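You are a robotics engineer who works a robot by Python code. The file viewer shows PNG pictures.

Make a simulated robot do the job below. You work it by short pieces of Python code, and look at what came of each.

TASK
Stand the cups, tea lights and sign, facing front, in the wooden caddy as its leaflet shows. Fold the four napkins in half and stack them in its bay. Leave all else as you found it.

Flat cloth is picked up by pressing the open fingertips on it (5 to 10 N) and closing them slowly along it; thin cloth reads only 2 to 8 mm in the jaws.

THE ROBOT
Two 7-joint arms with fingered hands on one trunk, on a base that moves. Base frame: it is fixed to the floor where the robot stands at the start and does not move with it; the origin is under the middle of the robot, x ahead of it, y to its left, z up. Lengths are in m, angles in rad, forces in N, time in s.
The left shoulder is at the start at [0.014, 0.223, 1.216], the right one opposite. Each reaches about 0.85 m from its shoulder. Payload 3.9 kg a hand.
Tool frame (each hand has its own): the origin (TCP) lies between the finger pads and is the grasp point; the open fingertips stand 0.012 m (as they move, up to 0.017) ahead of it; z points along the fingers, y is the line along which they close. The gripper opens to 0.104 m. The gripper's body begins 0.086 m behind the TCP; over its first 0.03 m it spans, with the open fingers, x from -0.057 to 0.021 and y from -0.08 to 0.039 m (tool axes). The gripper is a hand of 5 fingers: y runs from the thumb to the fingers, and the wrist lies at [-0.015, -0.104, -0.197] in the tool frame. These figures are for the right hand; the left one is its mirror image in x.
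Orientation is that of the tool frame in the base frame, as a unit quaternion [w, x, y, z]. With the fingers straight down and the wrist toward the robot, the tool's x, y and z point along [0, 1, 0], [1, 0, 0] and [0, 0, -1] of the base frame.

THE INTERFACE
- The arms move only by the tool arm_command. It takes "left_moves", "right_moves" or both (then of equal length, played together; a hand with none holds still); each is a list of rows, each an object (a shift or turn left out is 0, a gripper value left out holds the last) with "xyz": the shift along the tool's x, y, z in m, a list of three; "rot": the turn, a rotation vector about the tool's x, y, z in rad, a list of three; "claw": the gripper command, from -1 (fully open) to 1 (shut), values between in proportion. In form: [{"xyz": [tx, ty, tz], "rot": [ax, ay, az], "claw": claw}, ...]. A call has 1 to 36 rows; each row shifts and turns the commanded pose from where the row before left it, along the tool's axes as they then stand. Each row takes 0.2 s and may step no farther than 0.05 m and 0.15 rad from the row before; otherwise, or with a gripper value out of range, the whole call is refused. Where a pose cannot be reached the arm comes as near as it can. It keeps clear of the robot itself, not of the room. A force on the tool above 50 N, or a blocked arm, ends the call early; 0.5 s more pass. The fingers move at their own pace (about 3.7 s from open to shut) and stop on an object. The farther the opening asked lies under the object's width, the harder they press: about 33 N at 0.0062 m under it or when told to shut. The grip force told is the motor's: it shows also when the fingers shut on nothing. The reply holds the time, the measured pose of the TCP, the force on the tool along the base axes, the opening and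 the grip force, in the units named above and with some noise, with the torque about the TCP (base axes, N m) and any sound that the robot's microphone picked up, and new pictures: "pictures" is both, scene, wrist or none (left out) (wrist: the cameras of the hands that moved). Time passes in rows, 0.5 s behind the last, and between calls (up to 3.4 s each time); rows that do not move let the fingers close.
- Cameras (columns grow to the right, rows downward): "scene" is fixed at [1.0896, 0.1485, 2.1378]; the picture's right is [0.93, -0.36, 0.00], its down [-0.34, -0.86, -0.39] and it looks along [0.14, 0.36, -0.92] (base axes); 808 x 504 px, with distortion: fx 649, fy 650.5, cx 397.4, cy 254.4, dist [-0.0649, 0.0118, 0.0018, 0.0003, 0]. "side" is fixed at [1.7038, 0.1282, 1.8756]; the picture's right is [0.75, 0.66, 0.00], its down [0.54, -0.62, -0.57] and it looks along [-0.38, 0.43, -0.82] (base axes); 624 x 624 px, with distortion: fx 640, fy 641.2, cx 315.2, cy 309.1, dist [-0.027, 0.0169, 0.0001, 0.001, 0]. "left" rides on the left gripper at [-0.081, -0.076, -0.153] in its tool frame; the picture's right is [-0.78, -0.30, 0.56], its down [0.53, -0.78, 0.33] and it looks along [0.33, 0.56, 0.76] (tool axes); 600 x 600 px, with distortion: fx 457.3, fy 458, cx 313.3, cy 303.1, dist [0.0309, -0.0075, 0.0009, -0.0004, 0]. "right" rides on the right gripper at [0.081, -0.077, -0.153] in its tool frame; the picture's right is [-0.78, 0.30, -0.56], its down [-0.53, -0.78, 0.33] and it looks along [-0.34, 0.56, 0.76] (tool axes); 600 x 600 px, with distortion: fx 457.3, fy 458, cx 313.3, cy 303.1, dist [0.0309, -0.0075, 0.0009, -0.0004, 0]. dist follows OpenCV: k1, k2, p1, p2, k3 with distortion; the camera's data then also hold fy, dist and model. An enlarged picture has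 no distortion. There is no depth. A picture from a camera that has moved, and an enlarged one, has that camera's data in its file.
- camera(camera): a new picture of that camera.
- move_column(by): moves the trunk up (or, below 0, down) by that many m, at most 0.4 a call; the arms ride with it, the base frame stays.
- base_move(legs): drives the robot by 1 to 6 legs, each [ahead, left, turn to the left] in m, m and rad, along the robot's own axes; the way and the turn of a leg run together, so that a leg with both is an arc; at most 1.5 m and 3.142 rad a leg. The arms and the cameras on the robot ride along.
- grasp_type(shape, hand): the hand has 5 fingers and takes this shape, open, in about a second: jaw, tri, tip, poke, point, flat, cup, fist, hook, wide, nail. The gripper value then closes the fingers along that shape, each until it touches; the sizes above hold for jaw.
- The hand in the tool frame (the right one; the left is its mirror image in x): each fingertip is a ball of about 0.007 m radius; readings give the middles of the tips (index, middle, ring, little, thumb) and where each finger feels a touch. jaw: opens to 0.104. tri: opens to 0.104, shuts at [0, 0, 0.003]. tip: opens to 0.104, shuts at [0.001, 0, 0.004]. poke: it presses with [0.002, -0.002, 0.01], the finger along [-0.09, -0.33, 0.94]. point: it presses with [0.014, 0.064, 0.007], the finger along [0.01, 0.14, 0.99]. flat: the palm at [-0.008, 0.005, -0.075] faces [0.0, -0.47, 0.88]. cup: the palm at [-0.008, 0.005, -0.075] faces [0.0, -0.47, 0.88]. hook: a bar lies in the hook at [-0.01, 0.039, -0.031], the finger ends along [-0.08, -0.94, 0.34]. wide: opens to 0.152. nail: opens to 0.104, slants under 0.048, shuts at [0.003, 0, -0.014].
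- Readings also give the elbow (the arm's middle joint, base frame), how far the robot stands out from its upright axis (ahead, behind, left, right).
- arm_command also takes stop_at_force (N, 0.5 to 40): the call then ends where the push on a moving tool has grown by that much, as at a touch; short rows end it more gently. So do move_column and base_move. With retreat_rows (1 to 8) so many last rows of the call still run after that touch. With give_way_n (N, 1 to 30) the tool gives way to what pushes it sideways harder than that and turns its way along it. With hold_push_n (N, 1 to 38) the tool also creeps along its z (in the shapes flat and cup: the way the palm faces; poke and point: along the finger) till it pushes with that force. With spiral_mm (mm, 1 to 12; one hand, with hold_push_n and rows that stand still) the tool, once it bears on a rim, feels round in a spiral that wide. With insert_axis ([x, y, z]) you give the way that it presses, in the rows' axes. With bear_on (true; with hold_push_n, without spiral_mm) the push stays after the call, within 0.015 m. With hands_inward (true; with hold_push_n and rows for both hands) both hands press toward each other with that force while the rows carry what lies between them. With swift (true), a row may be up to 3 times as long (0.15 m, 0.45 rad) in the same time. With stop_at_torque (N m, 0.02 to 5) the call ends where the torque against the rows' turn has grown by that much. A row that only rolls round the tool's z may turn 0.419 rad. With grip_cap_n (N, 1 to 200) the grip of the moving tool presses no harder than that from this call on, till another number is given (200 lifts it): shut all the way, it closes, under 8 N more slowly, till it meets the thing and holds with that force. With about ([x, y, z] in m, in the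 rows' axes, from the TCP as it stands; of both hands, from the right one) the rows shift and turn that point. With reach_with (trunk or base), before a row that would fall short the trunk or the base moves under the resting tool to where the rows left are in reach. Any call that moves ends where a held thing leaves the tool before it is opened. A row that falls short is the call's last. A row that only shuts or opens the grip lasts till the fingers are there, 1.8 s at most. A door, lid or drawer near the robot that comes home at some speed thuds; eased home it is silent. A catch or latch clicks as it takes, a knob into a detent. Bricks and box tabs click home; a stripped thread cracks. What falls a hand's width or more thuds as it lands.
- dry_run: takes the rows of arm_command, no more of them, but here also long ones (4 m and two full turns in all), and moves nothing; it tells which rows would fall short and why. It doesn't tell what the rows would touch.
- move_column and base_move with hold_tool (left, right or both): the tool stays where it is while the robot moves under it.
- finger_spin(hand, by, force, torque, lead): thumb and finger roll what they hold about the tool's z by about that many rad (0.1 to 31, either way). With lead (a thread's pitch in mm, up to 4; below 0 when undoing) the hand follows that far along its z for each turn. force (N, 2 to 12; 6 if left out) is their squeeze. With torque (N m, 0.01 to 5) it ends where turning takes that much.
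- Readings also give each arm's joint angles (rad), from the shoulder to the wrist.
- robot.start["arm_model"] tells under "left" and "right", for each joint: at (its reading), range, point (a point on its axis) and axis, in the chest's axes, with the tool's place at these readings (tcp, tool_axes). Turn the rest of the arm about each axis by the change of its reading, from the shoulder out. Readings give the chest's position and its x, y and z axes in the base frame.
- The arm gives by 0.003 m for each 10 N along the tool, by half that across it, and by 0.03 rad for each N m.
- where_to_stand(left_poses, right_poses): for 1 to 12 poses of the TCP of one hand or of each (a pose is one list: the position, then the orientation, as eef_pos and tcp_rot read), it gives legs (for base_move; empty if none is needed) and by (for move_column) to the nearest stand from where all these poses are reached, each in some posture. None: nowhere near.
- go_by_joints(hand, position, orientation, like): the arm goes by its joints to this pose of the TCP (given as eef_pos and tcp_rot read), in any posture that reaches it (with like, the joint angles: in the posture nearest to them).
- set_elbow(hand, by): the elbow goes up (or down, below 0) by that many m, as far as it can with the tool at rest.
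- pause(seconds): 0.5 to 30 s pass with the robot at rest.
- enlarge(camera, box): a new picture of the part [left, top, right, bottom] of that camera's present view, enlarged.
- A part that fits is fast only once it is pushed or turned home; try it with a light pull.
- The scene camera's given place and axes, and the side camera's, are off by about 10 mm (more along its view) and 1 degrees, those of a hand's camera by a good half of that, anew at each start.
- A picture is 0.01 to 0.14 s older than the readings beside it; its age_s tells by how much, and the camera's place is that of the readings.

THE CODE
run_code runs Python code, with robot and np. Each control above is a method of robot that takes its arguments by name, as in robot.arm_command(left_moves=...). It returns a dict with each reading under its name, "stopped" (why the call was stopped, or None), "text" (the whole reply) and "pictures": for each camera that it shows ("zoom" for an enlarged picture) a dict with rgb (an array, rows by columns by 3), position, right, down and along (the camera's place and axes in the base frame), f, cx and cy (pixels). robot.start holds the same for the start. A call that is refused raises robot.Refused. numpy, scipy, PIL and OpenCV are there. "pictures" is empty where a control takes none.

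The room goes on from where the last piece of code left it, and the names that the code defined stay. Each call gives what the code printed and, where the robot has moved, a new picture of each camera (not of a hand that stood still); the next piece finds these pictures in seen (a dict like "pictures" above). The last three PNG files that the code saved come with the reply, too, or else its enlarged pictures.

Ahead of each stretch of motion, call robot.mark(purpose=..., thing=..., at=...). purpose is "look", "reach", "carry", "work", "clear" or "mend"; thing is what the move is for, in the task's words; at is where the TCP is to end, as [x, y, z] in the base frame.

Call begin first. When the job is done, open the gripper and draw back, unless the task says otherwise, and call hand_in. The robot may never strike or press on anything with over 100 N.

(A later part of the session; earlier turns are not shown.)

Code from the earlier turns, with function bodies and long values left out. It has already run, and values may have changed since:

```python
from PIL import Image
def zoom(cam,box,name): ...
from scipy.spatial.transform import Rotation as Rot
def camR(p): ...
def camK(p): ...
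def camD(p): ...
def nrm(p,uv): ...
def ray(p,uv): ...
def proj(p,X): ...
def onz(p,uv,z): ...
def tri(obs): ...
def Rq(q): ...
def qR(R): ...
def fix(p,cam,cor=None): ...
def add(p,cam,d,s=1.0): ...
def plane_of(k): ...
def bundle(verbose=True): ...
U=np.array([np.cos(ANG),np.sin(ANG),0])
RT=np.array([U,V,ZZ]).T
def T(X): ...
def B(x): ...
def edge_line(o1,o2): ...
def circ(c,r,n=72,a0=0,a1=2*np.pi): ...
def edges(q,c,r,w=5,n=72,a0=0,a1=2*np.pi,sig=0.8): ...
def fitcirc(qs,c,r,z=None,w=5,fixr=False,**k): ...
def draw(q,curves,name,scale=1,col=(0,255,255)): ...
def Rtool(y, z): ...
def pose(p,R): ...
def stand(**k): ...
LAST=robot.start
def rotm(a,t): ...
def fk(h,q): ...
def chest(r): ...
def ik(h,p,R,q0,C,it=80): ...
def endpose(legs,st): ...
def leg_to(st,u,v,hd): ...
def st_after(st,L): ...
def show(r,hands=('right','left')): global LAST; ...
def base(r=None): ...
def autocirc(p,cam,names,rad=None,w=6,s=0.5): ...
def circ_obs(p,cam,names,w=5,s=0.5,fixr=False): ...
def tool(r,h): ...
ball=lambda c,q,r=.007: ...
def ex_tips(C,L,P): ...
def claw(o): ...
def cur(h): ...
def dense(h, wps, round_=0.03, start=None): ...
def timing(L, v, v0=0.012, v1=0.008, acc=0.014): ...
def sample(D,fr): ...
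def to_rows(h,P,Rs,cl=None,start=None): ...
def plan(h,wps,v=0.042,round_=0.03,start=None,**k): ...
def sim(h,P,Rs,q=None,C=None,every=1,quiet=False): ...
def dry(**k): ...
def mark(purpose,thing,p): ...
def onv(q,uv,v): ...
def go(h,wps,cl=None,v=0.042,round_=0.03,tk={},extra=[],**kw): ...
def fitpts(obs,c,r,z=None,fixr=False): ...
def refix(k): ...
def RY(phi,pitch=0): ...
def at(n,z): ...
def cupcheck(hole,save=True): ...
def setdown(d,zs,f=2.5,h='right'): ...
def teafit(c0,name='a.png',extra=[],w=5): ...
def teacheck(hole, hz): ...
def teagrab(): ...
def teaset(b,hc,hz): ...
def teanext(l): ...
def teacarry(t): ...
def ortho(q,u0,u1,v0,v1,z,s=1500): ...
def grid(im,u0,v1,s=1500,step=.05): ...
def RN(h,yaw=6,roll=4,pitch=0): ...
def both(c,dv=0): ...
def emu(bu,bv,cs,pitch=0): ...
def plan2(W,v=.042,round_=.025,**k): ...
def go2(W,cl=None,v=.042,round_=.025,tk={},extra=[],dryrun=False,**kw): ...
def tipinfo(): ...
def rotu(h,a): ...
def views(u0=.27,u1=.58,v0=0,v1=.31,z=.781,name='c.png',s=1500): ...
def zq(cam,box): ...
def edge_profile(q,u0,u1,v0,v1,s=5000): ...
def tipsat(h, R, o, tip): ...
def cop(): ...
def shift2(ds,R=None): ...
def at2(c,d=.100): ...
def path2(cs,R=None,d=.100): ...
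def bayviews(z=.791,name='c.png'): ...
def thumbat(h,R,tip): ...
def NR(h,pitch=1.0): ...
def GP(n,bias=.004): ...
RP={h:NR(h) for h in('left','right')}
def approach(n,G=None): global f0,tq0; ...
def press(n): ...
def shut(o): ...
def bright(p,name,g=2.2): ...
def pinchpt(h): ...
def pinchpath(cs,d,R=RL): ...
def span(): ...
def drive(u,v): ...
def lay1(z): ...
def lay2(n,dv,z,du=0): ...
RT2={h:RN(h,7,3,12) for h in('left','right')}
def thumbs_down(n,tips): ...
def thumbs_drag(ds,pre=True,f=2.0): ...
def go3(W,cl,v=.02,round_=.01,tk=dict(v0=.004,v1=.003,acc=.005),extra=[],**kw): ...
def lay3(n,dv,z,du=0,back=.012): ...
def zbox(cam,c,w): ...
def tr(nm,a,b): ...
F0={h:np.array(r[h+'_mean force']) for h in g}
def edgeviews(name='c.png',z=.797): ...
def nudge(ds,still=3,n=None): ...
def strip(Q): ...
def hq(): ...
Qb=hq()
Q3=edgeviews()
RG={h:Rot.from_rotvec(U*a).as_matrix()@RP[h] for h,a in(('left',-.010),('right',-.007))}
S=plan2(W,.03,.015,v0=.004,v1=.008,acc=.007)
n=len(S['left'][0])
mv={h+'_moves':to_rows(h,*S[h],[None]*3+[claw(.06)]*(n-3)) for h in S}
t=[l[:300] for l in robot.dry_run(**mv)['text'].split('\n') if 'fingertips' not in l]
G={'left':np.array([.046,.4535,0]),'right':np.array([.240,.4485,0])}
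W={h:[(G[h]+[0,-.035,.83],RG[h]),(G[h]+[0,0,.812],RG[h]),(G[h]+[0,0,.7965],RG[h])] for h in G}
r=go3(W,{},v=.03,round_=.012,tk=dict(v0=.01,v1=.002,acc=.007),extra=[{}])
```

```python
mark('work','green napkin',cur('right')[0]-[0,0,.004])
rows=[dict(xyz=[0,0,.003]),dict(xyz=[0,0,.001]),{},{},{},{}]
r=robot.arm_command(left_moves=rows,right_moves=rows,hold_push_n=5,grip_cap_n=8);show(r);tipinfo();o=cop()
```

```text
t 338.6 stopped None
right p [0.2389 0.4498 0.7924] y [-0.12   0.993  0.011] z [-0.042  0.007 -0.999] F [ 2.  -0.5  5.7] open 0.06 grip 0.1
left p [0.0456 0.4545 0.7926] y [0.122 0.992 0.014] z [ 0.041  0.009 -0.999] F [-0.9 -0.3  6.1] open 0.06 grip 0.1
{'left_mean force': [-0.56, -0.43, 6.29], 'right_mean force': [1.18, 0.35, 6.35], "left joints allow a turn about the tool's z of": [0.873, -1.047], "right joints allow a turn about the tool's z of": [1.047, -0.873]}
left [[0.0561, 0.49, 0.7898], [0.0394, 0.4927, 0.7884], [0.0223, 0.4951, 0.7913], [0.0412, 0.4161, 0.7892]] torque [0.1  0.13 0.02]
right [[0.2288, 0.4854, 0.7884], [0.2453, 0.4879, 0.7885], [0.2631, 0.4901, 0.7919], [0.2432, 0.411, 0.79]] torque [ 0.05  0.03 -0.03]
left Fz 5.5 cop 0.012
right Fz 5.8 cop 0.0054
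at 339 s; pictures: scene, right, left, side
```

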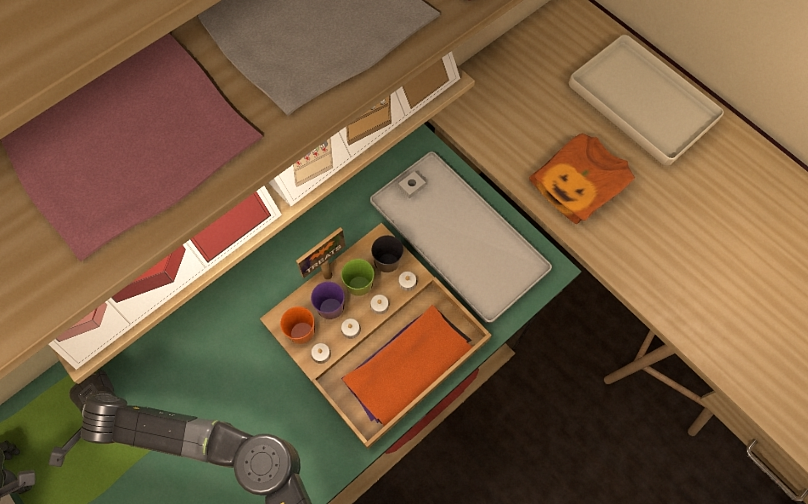

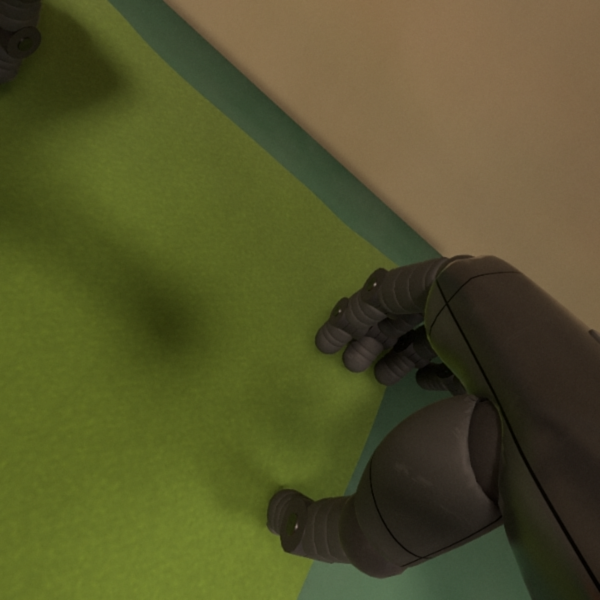

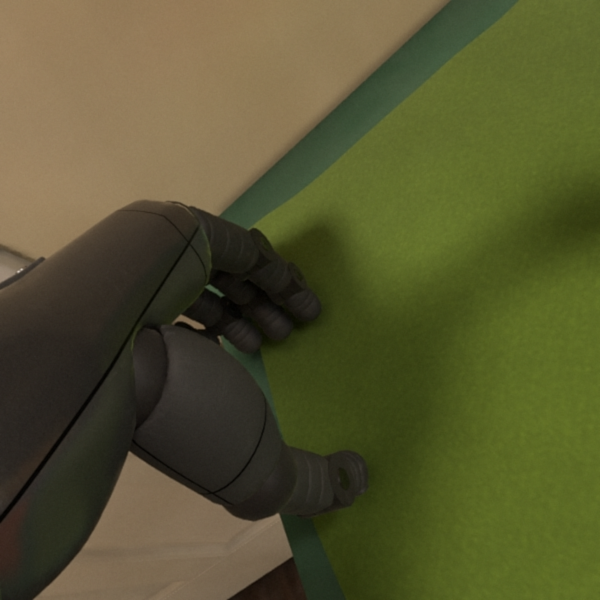

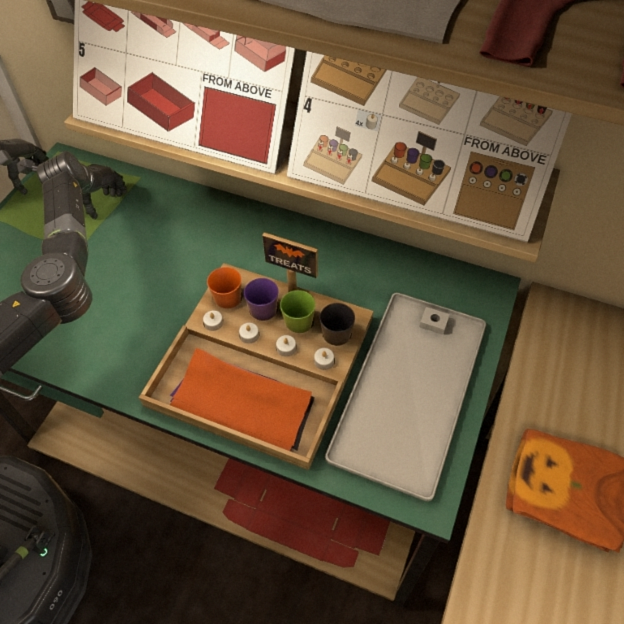

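```python
mv={h+'_moves':[dict(rot=rotu(h,a)),dict(claw=1)]+[{}]*12 for h,a in(('left',-.001),('right',-.0025))}
r=robot.arm_command(**mv,hold_push_n=5,grip_cap_n=8);show(r);tipinfo()
p1=zoom('right',[220,310,440,530],'a.png');p2=zoom('left',[200,280,420,500],'b.png')
for p,nm in((p1,'a.png'),(p2,'b.png')): bright(p,nm,2.3)
qg=views(-.01,.31,.29,.6,.78,'c.png',1500)
```

```text
t 343.7 stopped None
right p [0.238  0.4504 0.7916] y [-0.124  0.992  0.02 ] z [-0.045  0.015 -0.999] F [-0.9  2.4  4.6] open 0.0118 grip 8.0
left p [0.0458 0.4547 0.7919] y [0.124 0.992 0.016] z [ 0.044  0.01  -0.999] F [0.9 1.7 5. ] open 0.0194 grip 8.0
{'left_mean force': [0.1, 1.67, 4.46], 'right_mean force': [-1.35, 1.95, 4.23], "left joints allow a turn about the tool's z of": [0.873, -1.047], "right joints allow a turn about the tool's z of": [1.047, -0.873]}
left [[0.0513, 0.4543, 0.7883], [0.0395, 0.4881, 0.7894], [0.0193, 0.47, 0.7906], [0.0447, 0.4446, 0.7906]] torque [ 0.18  0.06 -0.04]
right [[0.2314, 0.4469, 0.7889], [0.2469, 0.474, 0.789], [0.2654, 0.4577, 0.7905], [0.2396, 0.4396, 0.7906]] torque [0.13 0.06 0.08]
at 344 s; pictures: scene, right, left, side, a.png, b.png, c.png
```

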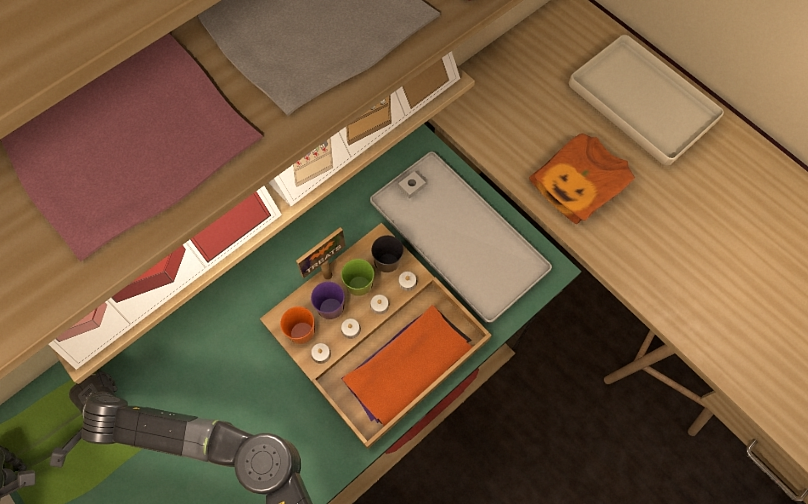

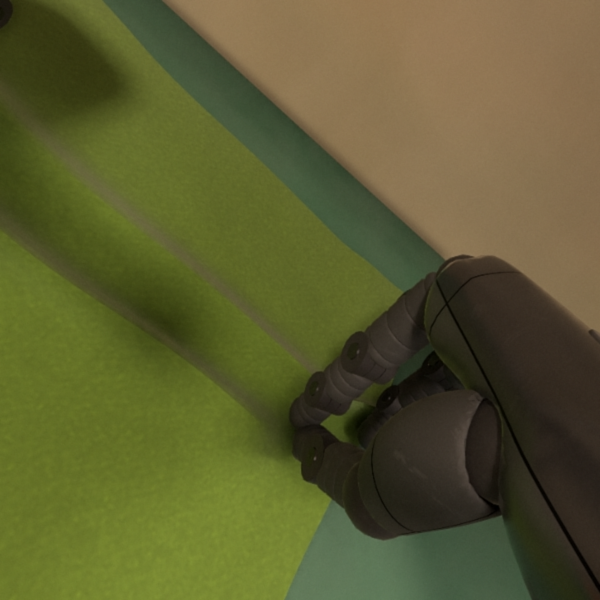

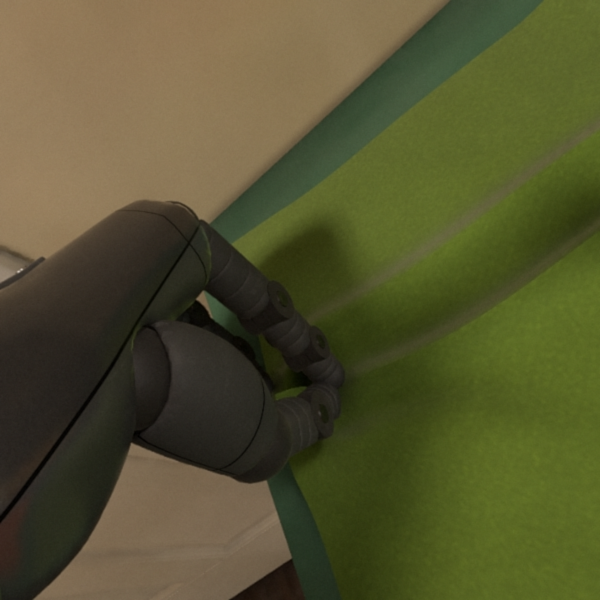

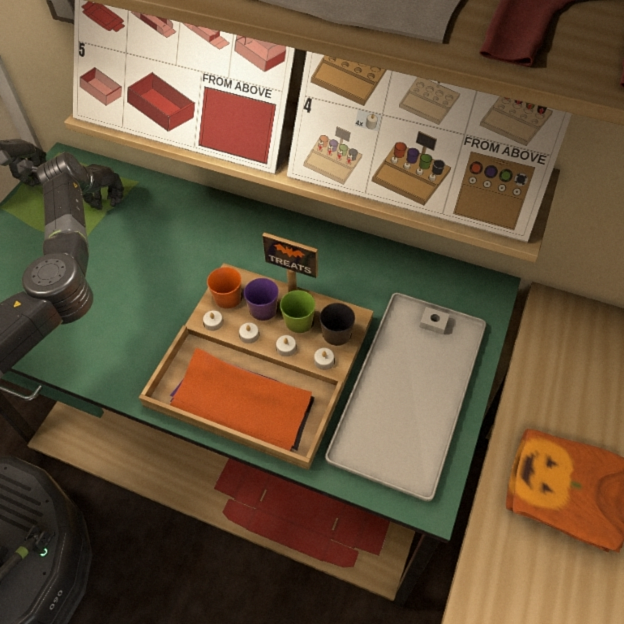

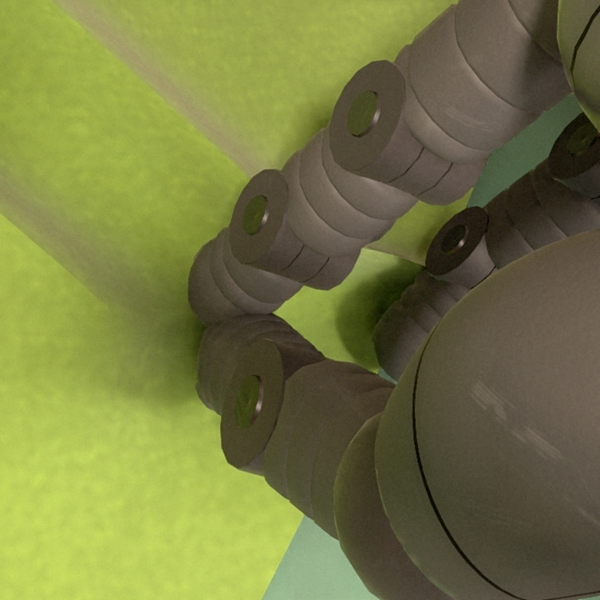

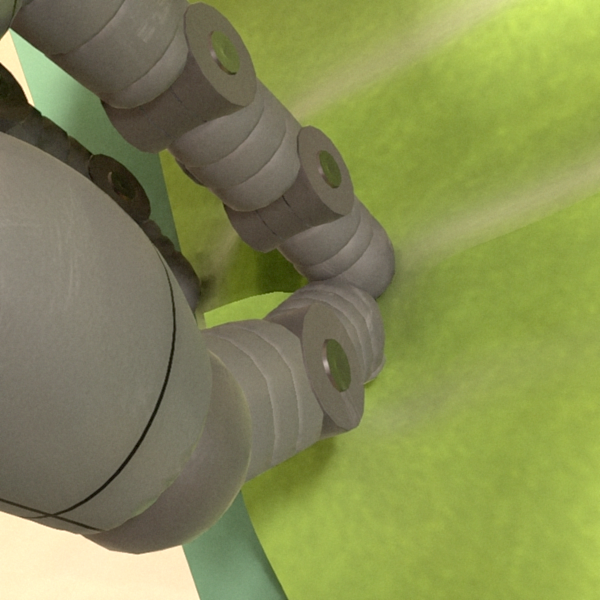

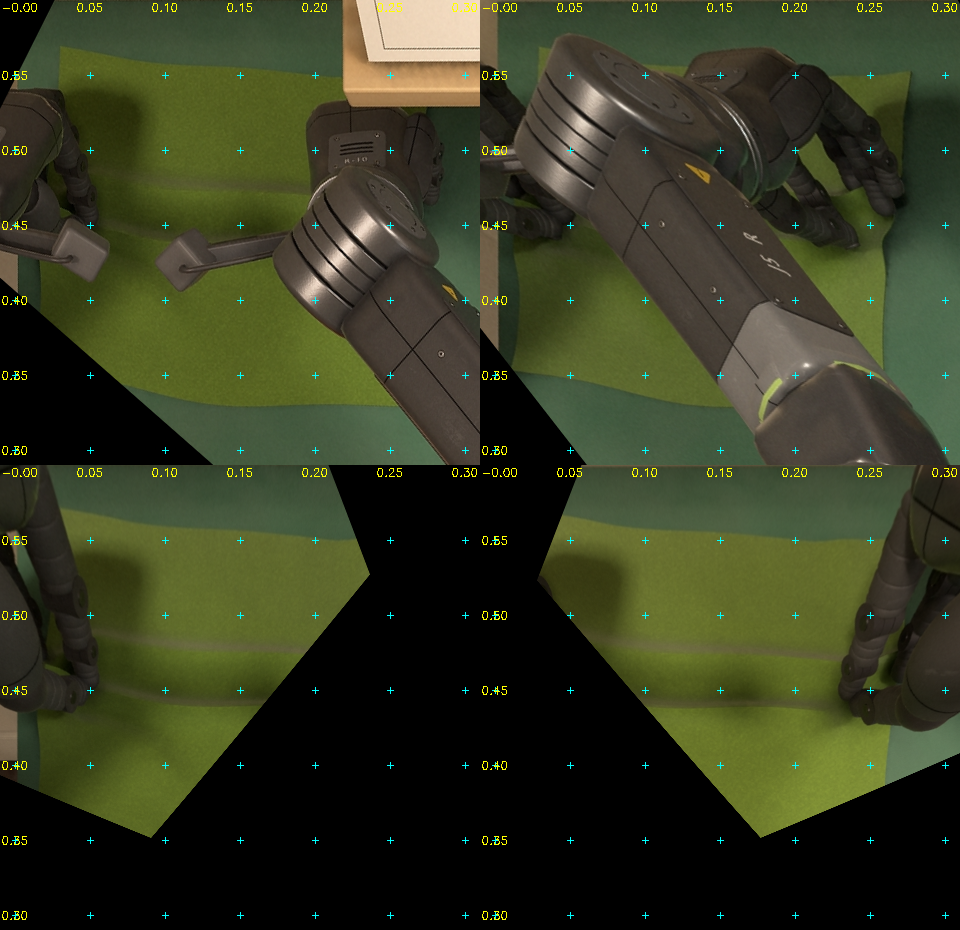

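```python
p=zbox('side',[.255,.45,.785],28);bright(p,'a.png',2.4)
p=zbox('side',[.04,.45,.785],28);bright(p,'b.png',2.4)
p=zoom('left',[300,100,600,400],'c.png');bright(p,'c.png',2.2)
print({k:v for k,v in LAST.items() if 'tips' in k or 'touch' in k})
```

```text
{'left_fingertips': [[-0.0053, 0.0002, 0.0038], [0.0105, 0.0323, 0.0026], [0.0282, 0.0118, 0.0003], [0.0431, 0.0135, -0.0121], [-0.0001, -0.0102, 0.0011]], 'right_fingertips': [[0.0069, -0.0027, 0.0029], [-0.0119, 0.0222, 0.0025], [-0.0281, 0.0038, 0.0], [-0.0423, 0.0064, -0.0115], [-0.0002, -0.011, 0.0008]]}
at 344 s; pictures: a.png, b.png, c.png
```

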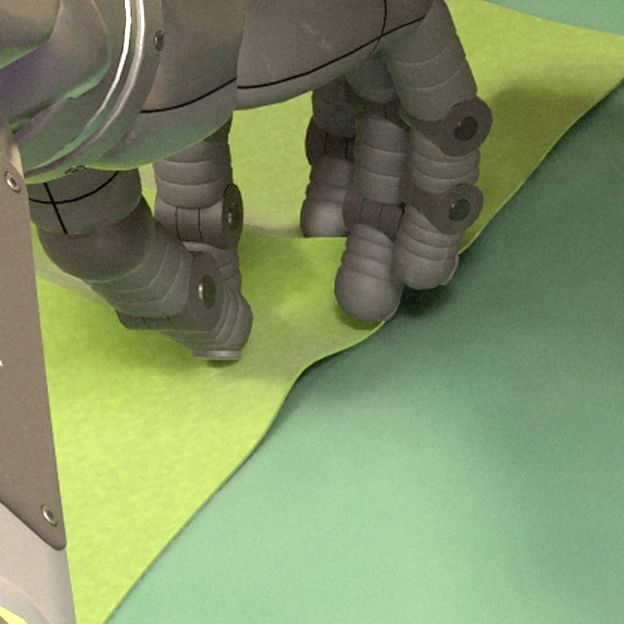

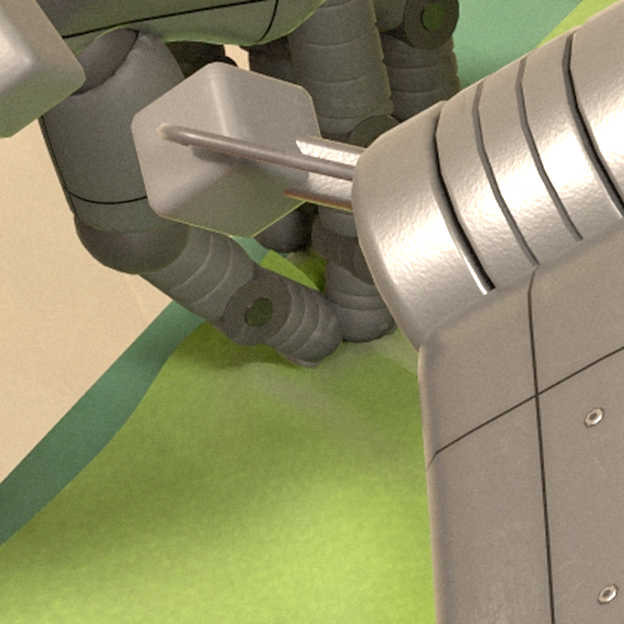

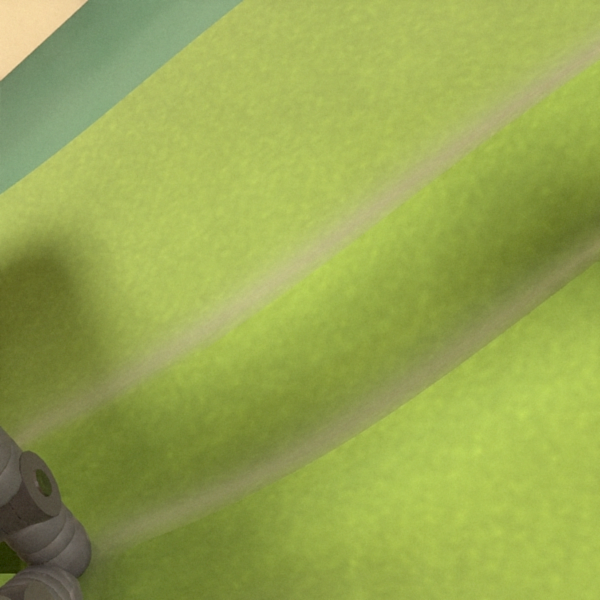

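```python
mark('mend','green napkin',cur('right')[0])
mv={h+'_moves':[dict(rot=rotu(h,a),claw=claw(.082))]+[{}]*14 for h,a in(('left',.010),('right',.009))}
r=robot.arm_command(**mv,hold_push_n=4);show(r);tipinfo();o=cop()
qg=views(-.01,.31,.29,.6,.78,'c.png',1500)
```

```text
t 347.3 stopped None
right p [0.2383 0.4488 0.792 ] y [-0.125  0.992  0.016] z [-0.043  0.011 -0.999] F [ 0.  -1.1  3.6] open 0.0733 grip 0.9
left p [0.0455 0.4536 0.7926] y [0.124 0.992 0.012] z [ 0.043  0.006 -0.999] F [ 0.1 -0.8  4.2] open 0.0722 grip 0.4
{'left_mean force': [0.23, -0.82, 4.75], 'right_mean force': [0.91, -0.94, 4.85], "left joints allow a turn about the tool's z of": [0.873, -1.047], "right joints allow a turn about the tool's z of": [1.047, -0.873]}
left [[0.0566, 0.4941, 0.7893], [0.0398, 0.498, 0.7888], [0.0224, 0.4947, 0.7917], [0.0403, 0.4075, 0.7889]] torque [-0.07  0.04  0.  ]
right [[0.2268, 0.4897, 0.7889], [0.2433, 0.4961, 0.7891], [0.2601, 0.4893, 0.7913], [0.2441, 0.402, 0.7887]] torque [-0.08  0.06  0.02]
left Fz 3.6 cop -0.0272
right Fz 3.7 cop -0.0246
at 347 s; pictures: scene, right, left, side, c.png
```

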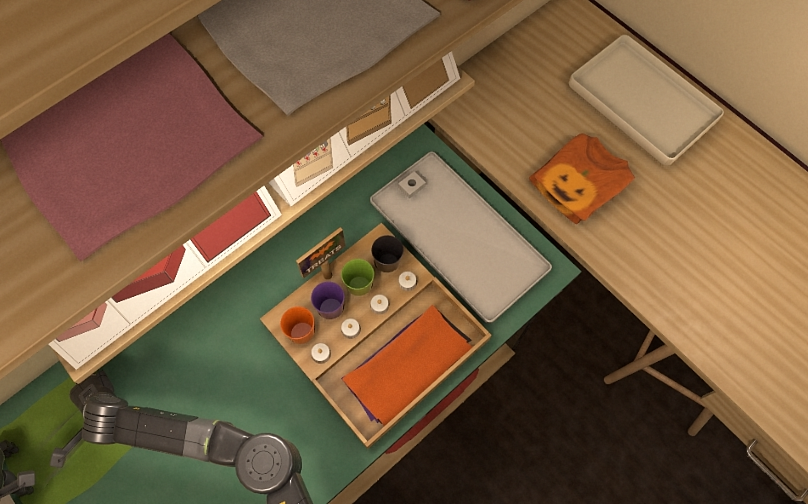

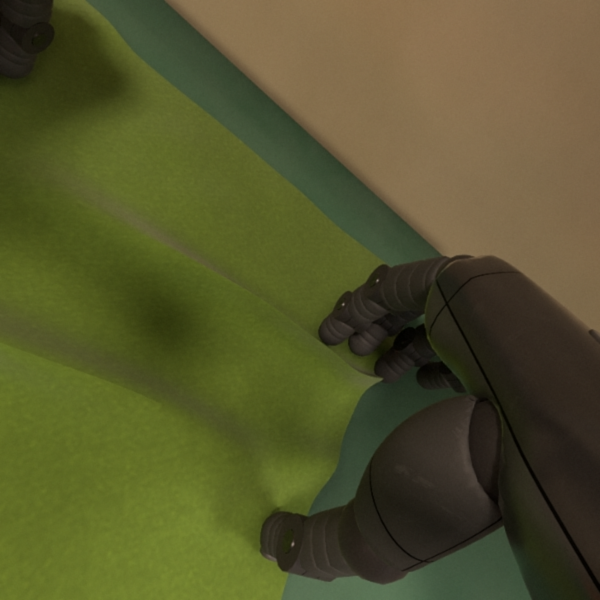

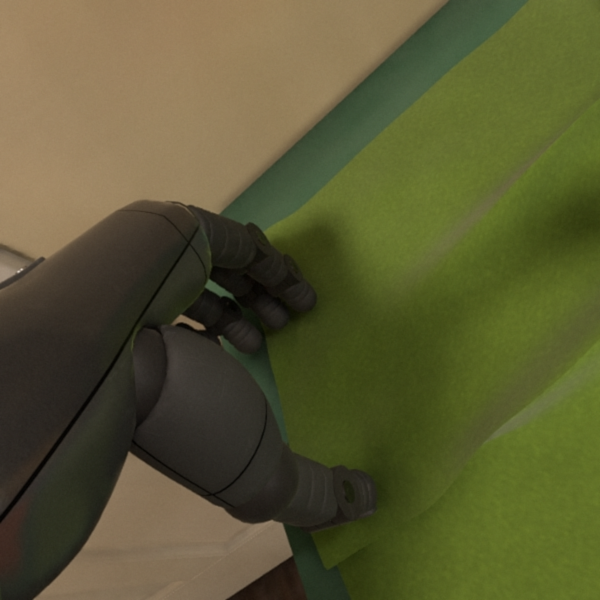

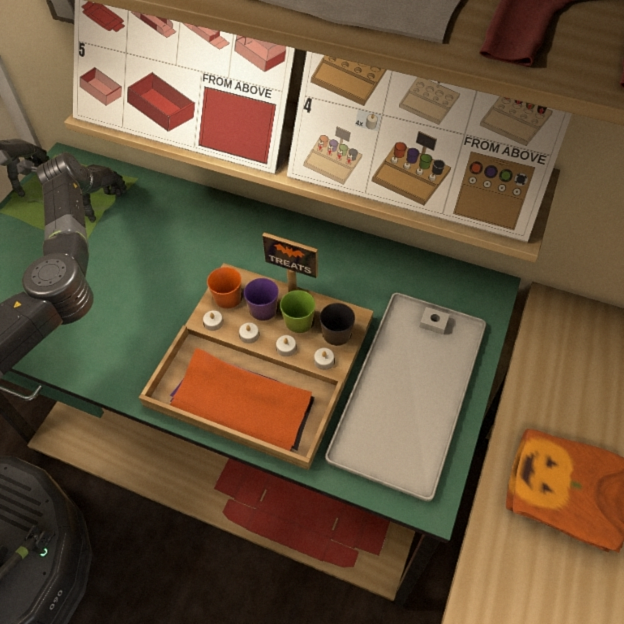

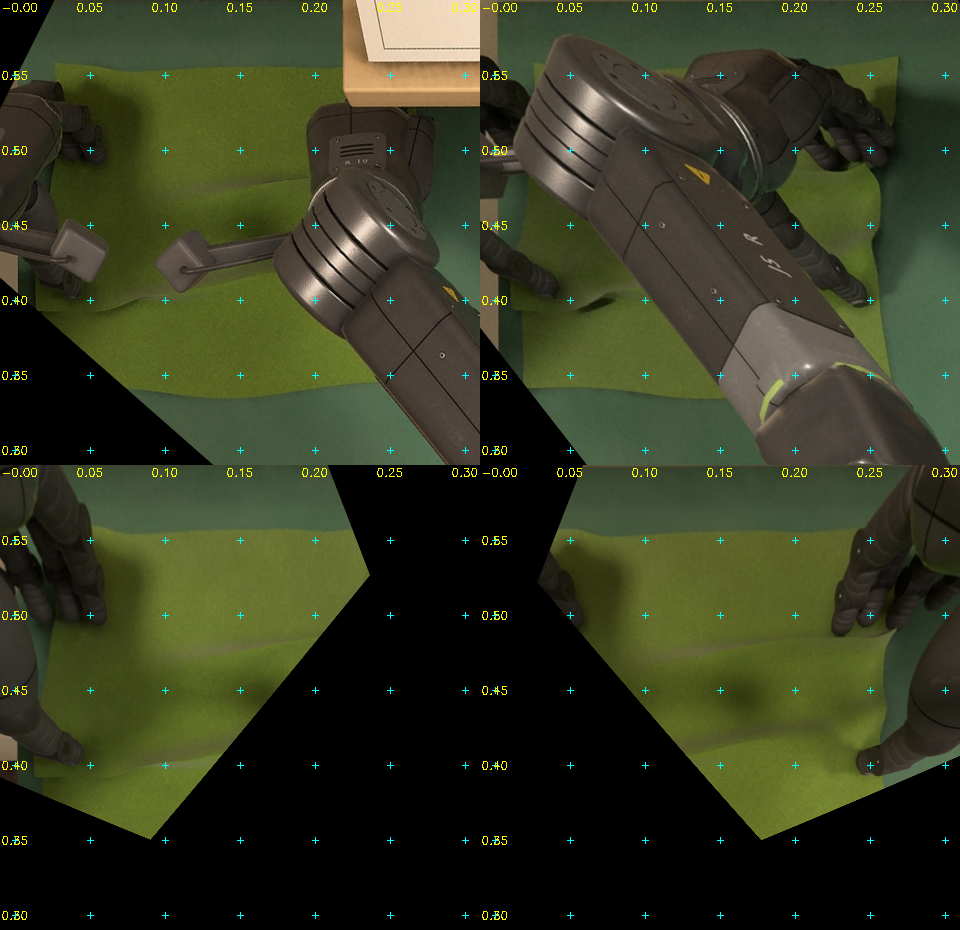

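```python
R3={h:Rot.from_rotvec(U*.17).as_matrix()@RP[h] for h in RP}
tips={'left':[.045,.361,.7925],'right':[.236,.364,.7925]}
g={h:thumbat(h,R3[h],tips[h]) for h in tips};mark('mend','green napkin',g['right']+[0,-.044,-.003])
W={h:[(cur(h)[0]+[0,-.002,.02],RP[h]),(g[h]+[0,.003,.015],R3[h]),(g[h],R3[h])] for h in g}
r=go3(W,{},v=.016,round_=.01,tk=dict(v0=.005,v1=.002,acc=.005));tipinfo()
mv={};n=9;fr=(1-np.cos(np.pi*np.arange(1,n+1)/n))/2
for h in g:
    p,R=cur(h);P=[p+[0,0,-.002]]+[p+[0,0,-.003]]*3+[p+[0,-.044*k,-.003] for k in fr]
    mv[h+'_moves']=to_rows(h,P,[R]*len(P))
r=robot.arm_command(**mv,hold_push_n=3);show(r);tipinfo()
qg=views(-.01,.31,.27,.58,.78,'c.png',1500)
```

```text
9 rows
t 349.6 stopped None
right p [0.2305 0.41   0.802 ] y [-0.117  0.975  0.188] z [-0.038  0.184 -0.982] F [ 0.5 -0.2 -0.2] open 0.0809 grip 0.1
left p [0.05   0.4061 0.8022] y [0.116 0.975 0.191] z [ 0.037  0.187 -0.982] F [-0.1 -0.3  0.6] open 0.0809 grip 0.0
{"left joints allow a turn about the tool's z of": [1.571, -1.745], "right joints allow a turn about the tool's z of": [1.745, -1.571]}
left [[0.062, 0.4526, 0.8074], [0.045, 0.4547, 0.8079], [0.0274, 0.4563, 0.8106], [0.0446, 0.3591, 0.7896]] torque [-0.02  0.03 -0.01]
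right [[0.2188, 0.4573, 0.807], [0.2354, 0.4593, 0.8067], [0.2516, 0.4609, 0.8106], [0.2363, 0.3634, 0.7897]] torque [0.05 0.08 0.03]
t 352.8 stopped None
right p [0.2309 0.3672 0.801 ] y [-0.115  0.976  0.184] z [-0.038  0.18  -0.983] F [0.5 3.1 5. ] open 0.0825 grip 0.0
left p [0.0502 0.3631 0.801 ] y [0.118 0.975 0.188] z [ 0.039  0.185 -0.982] F [0.1 2.6 4.6] open 0.0809 grip 0.0
{"left joints allow a turn about the tool's z of": [2.094, -2.269], "right joints allow a turn about the tool's z of": [2.094, -2.094]}
left [[0.0623, 0.4096, 0.8061], [0.0453, 0.4118, 0.8066], [0.0276, 0.4134, 0.8093], [0.0438, 0.3132, 0.7889]] torque [-0.15  0.08 -0.01]
right [[0.2192, 0.4145, 0.8059], [0.2359, 0.4165, 0.8055], [0.2521, 0.4181, 0.8094], [0.2365, 0.3166, 0.7887]] torque [-0.19  0.03  0.03]
at 353 s; pictures: scene, right, left, side, c.png
```

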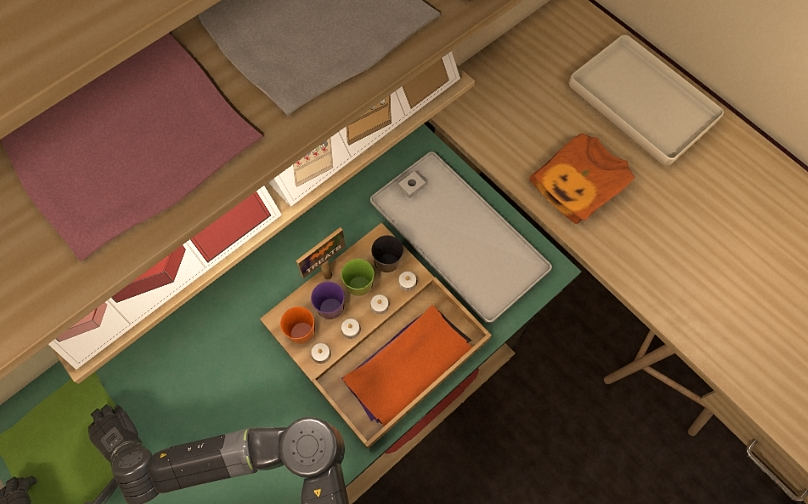

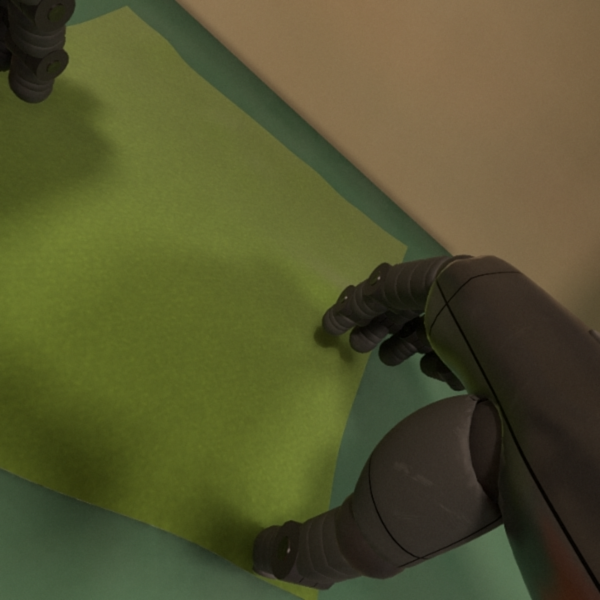

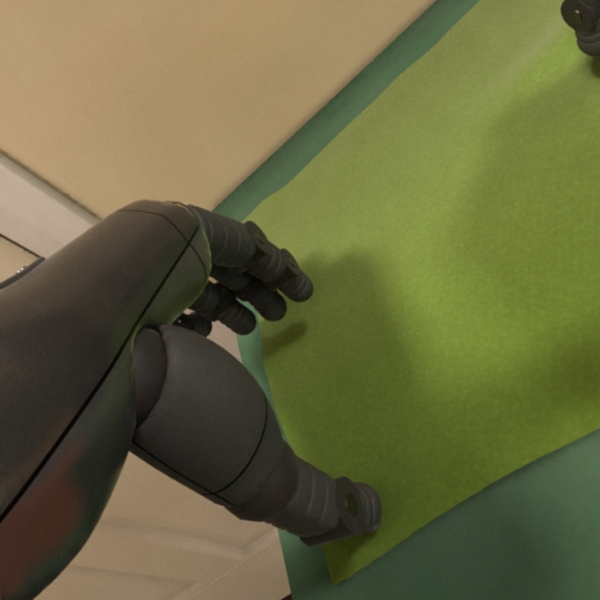

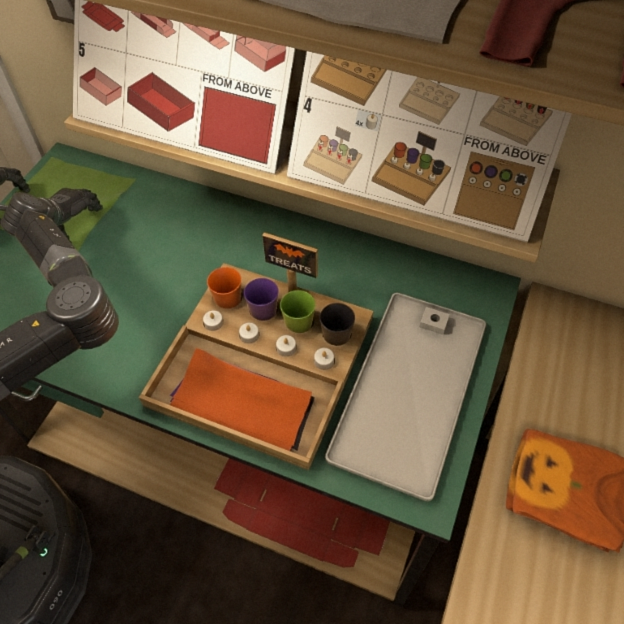

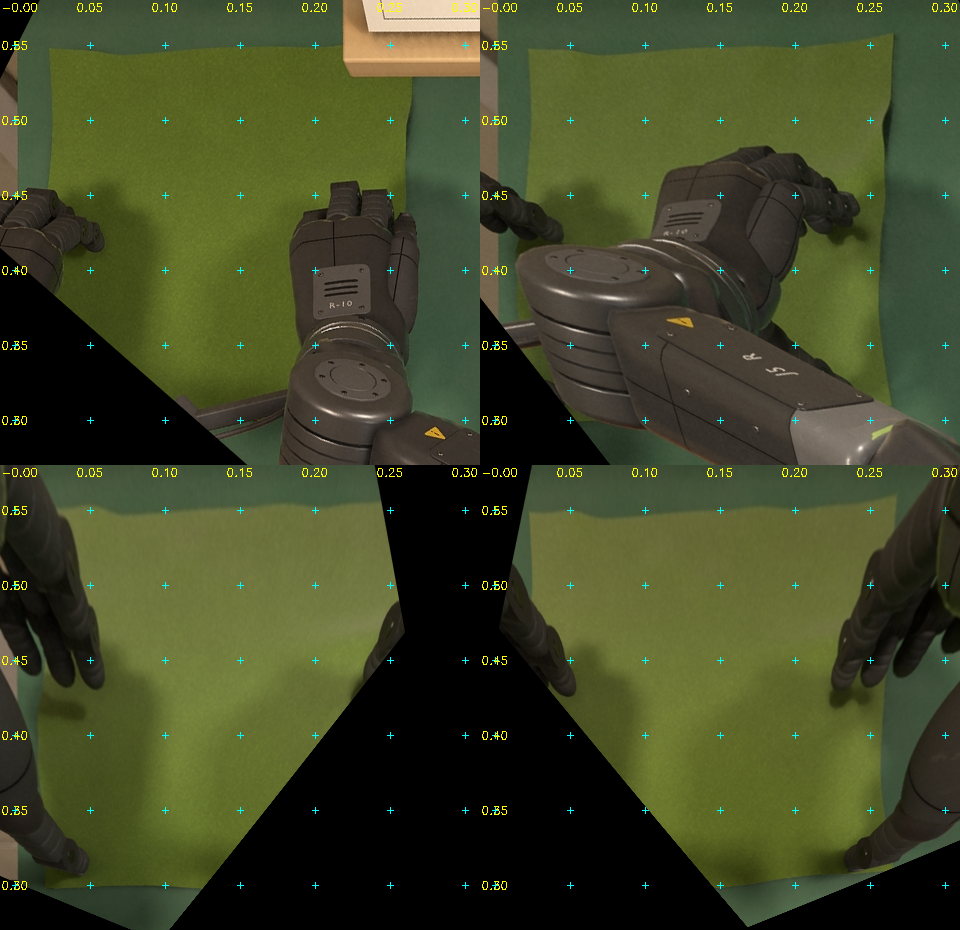

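```python
G={'left':np.array([.045,.4345,0]),'right':np.array([.233,.4435,0])}
RH={h:Rot.from_rotvec(U*-.003).as_matrix()@RP[h] for h in RP}
mark('reach','green napkin',G['right']+[0,0,.7965])
W={h:[(cur(h)[0]+[0,.001,.014],R3[h]),(G[h]+[0,-.004,.812],RH[h]),(G[h]+[0,0,.7965],RH[h])] for h in G}
r=go3(W,{},v=.02,round_=.008,tk=dict(v0=.004,v1=.002,acc=.006),extra=[{}]);tipinfo()
tq0={h:RT.T@np.array(r[h+'_ft_torque']) for h in G};f0={h:RT.T@np.array(r[h+'_force']) for h in G}
mark('work','green napkin',cur('right')[0]-[0,0,.004])
mv={h+'_moves':[dict(xyz=[0,0,float(np.clip(cur(h)[0][2]-.7935,0,.004))]),dict(xyz=[0,0,.001]),{},{},{},{}] for h in G}
r=robot.arm_command(**mv,hold_push_n=5,grip_cap_n=8);show(r);tipinfo();o=cop()
qg=views(-.01,.31,.27,.58,.78,'c.png',1500)
```

```text
10 rows
t 355.0 stopped None
right p [0.232  0.4424 0.7941] y [-0.128  0.992  0.019] z [-0.039  0.014 -0.999] F [ 0.3 -0.2  0.1] open 0.0806 grip 0.1
left p [0.0449 0.434  0.7946] y [0.128 0.992 0.022] z [ 0.043  0.017 -0.999] F [-0.  -0.4  0.5] open 0.0813 grip 0.1
{"left joints allow a turn about the tool's z of": [1.047, -1.222], "right joints allow a turn about the tool's z of": [1.047, -0.873]}
left [[0.0575, 0.4805, 0.7918], [0.0406, 0.4829, 0.7919], [0.0229, 0.4851, 0.7942], [0.039, 0.3855, 0.7904]] torque [0.03 0.02 0.01]
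right [[0.2197, 0.4896, 0.791], [0.2363, 0.4918, 0.7903], [0.2525, 0.4942, 0.7939], [0.2386, 0.3944, 0.7902]] torque [0.   0.04 0.  ]
t 356.8 stopped None
right p [0.2317 0.4423 0.7925] y [-0.125  0.992  0.015] z [-0.039  0.01  -0.999] F [ 0.4 -0.4  5.9] open 0.0844 grip 0.1
left p [0.0451 0.4334 0.7924] y [0.126 0.992 0.019] z [ 0.036  0.014 -0.999] F [-1.  -0.1  5. ] open 0.0813 grip 0.2
{'left_mean force': [-0.55, 0.18, 5.87], 'right_mean force': [-0.05, 0.43, 6.35], "left joints allow a turn about the tool's z of": [1.047, -1.222], "right joints allow a turn about the tool's z of": [1.047, -0.873]}
left [[0.0576, 0.4799, 0.7894], [0.0407, 0.4823, 0.7896], [0.023, 0.4845, 0.792], [0.0393, 0.3849, 0.7884]] torque [ 0.06  0.03 -0.02]
right [[0.2195, 0.4896, 0.7893], [0.2362, 0.4917, 0.7885], [0.2524, 0.4941, 0.7921], [0.2377, 0.3937, 0.7881]] torque [-0.04  0.03 -0.04]
left Fz 4.5 cop 0.007
right Fz 5.8 cop -0.008
at 357 s; pictures: scene, right, left, side, c.png
```

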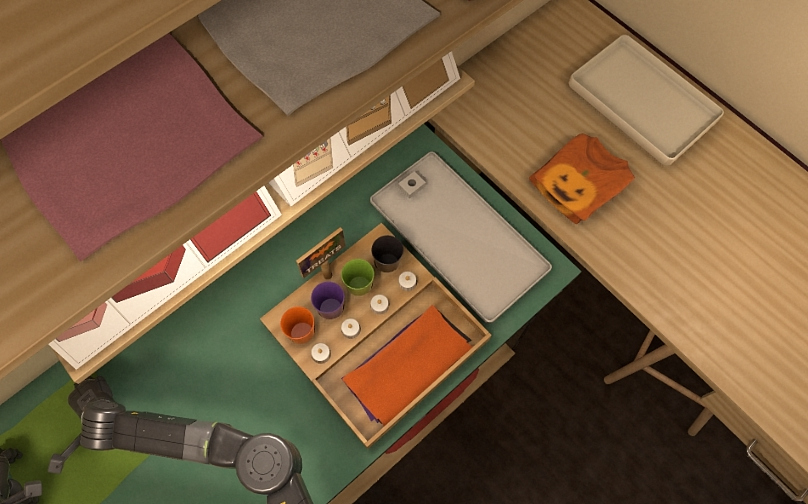

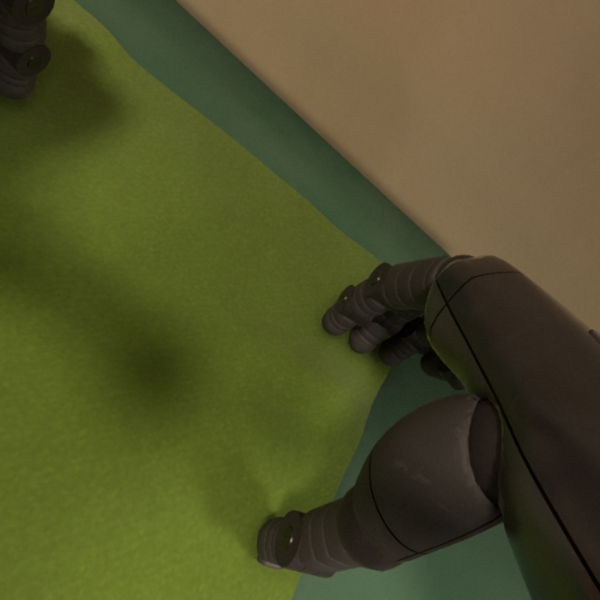

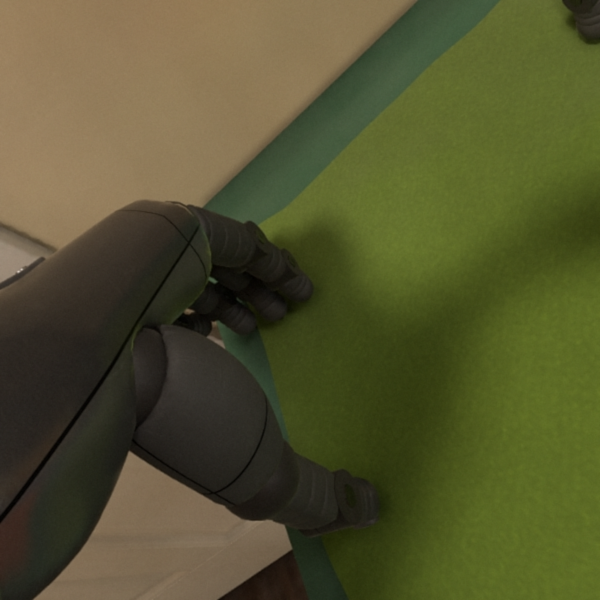

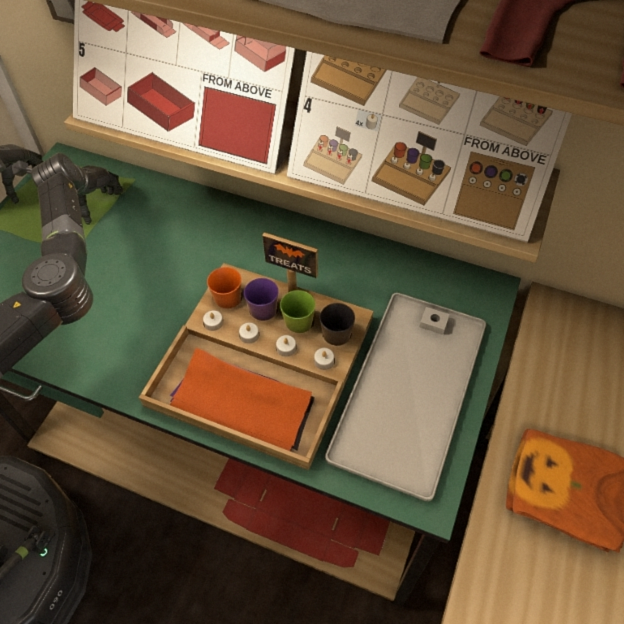

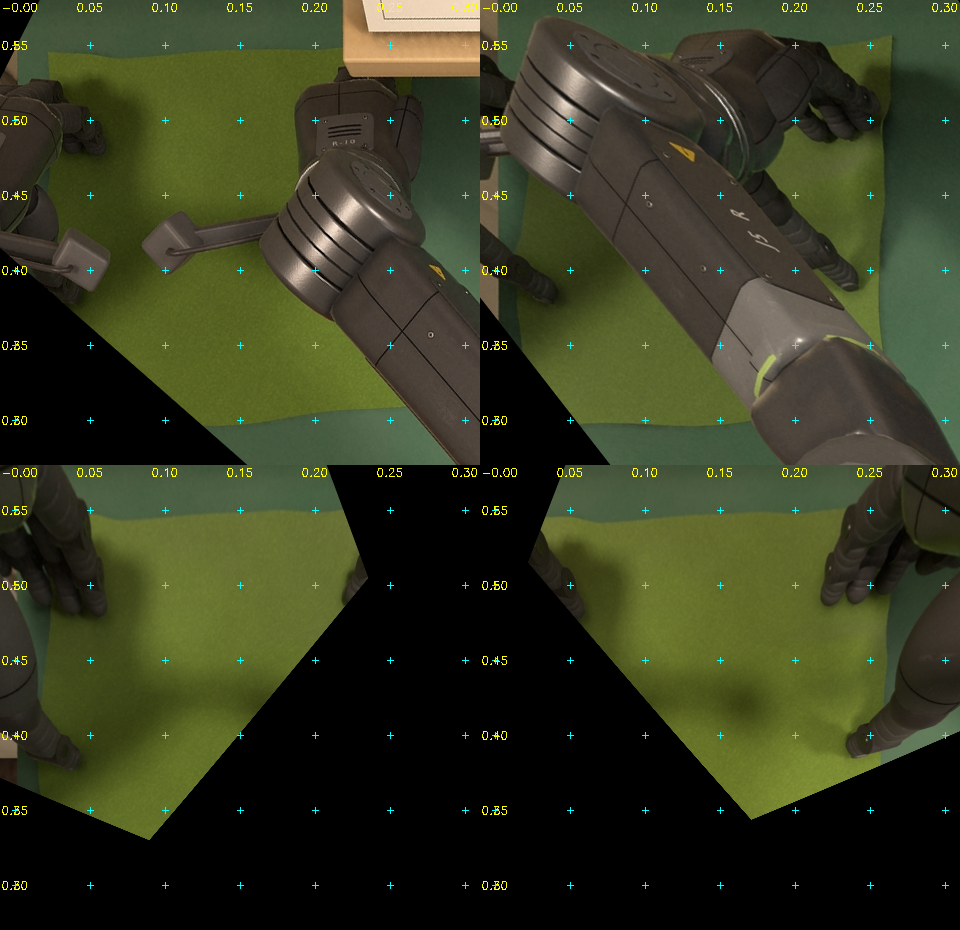

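```python
mv={h+'_moves':[dict(rot=rotu(h,a),claw=claw(.052))]+[{}]*6 for h,a in(('left',-.001),('right',-.003))}
r=robot.arm_command(**mv,hold_push_n=4.5,grip_cap_n=8);show(r);tipinfo();o=cop()
p=zbox('side',[.245,.44,.785],34);bright(p,'a.png',2.3)
qg=views(-.01,.31,.27,.58,.78,'c.png',1500)
```

```text
t 358.7 stopped None
right p [0.2318 0.4423 0.7922] y [-0.125  0.992  0.015] z [-0.037  0.01  -0.999] F [ 0.5 -0.8  4.9] open 0.0832 grip 0.0
left p [0.045  0.4339 0.7924] y [0.128 0.992 0.017] z [ 0.036  0.012 -0.999] F [0.1 0.9 3.4] open 0.0407 grip 0.9
{'left_mean force': [0.01, -0.77, 4.35], 'right_mean force': [0.64, -0.48, 4.53], "left joints allow a turn about the tool's z of": [1.047, -1.222], "right joints allow a turn about the tool's z of": [1.047, -0.873]}
left [[0.0542, 0.4548, 0.7891], [0.0382, 0.4664, 0.7888], [0.0199, 0.4579, 0.7922], [0.0422, 0.4072, 0.7895]] torque [0.05 0.07 0.01]
right [[0.2197, 0.4896, 0.7889], [0.2363, 0.4917, 0.7882], [0.2525, 0.4941, 0.7918], [0.2385, 0.3931, 0.7889]] torque [-0.08  0.06 -0.04]
left Fz 2.9 cop 0.0039
right Fz 4.8 cop -0.0151
at 359 s; pictures: scene, left, side, a.png, c.png
```

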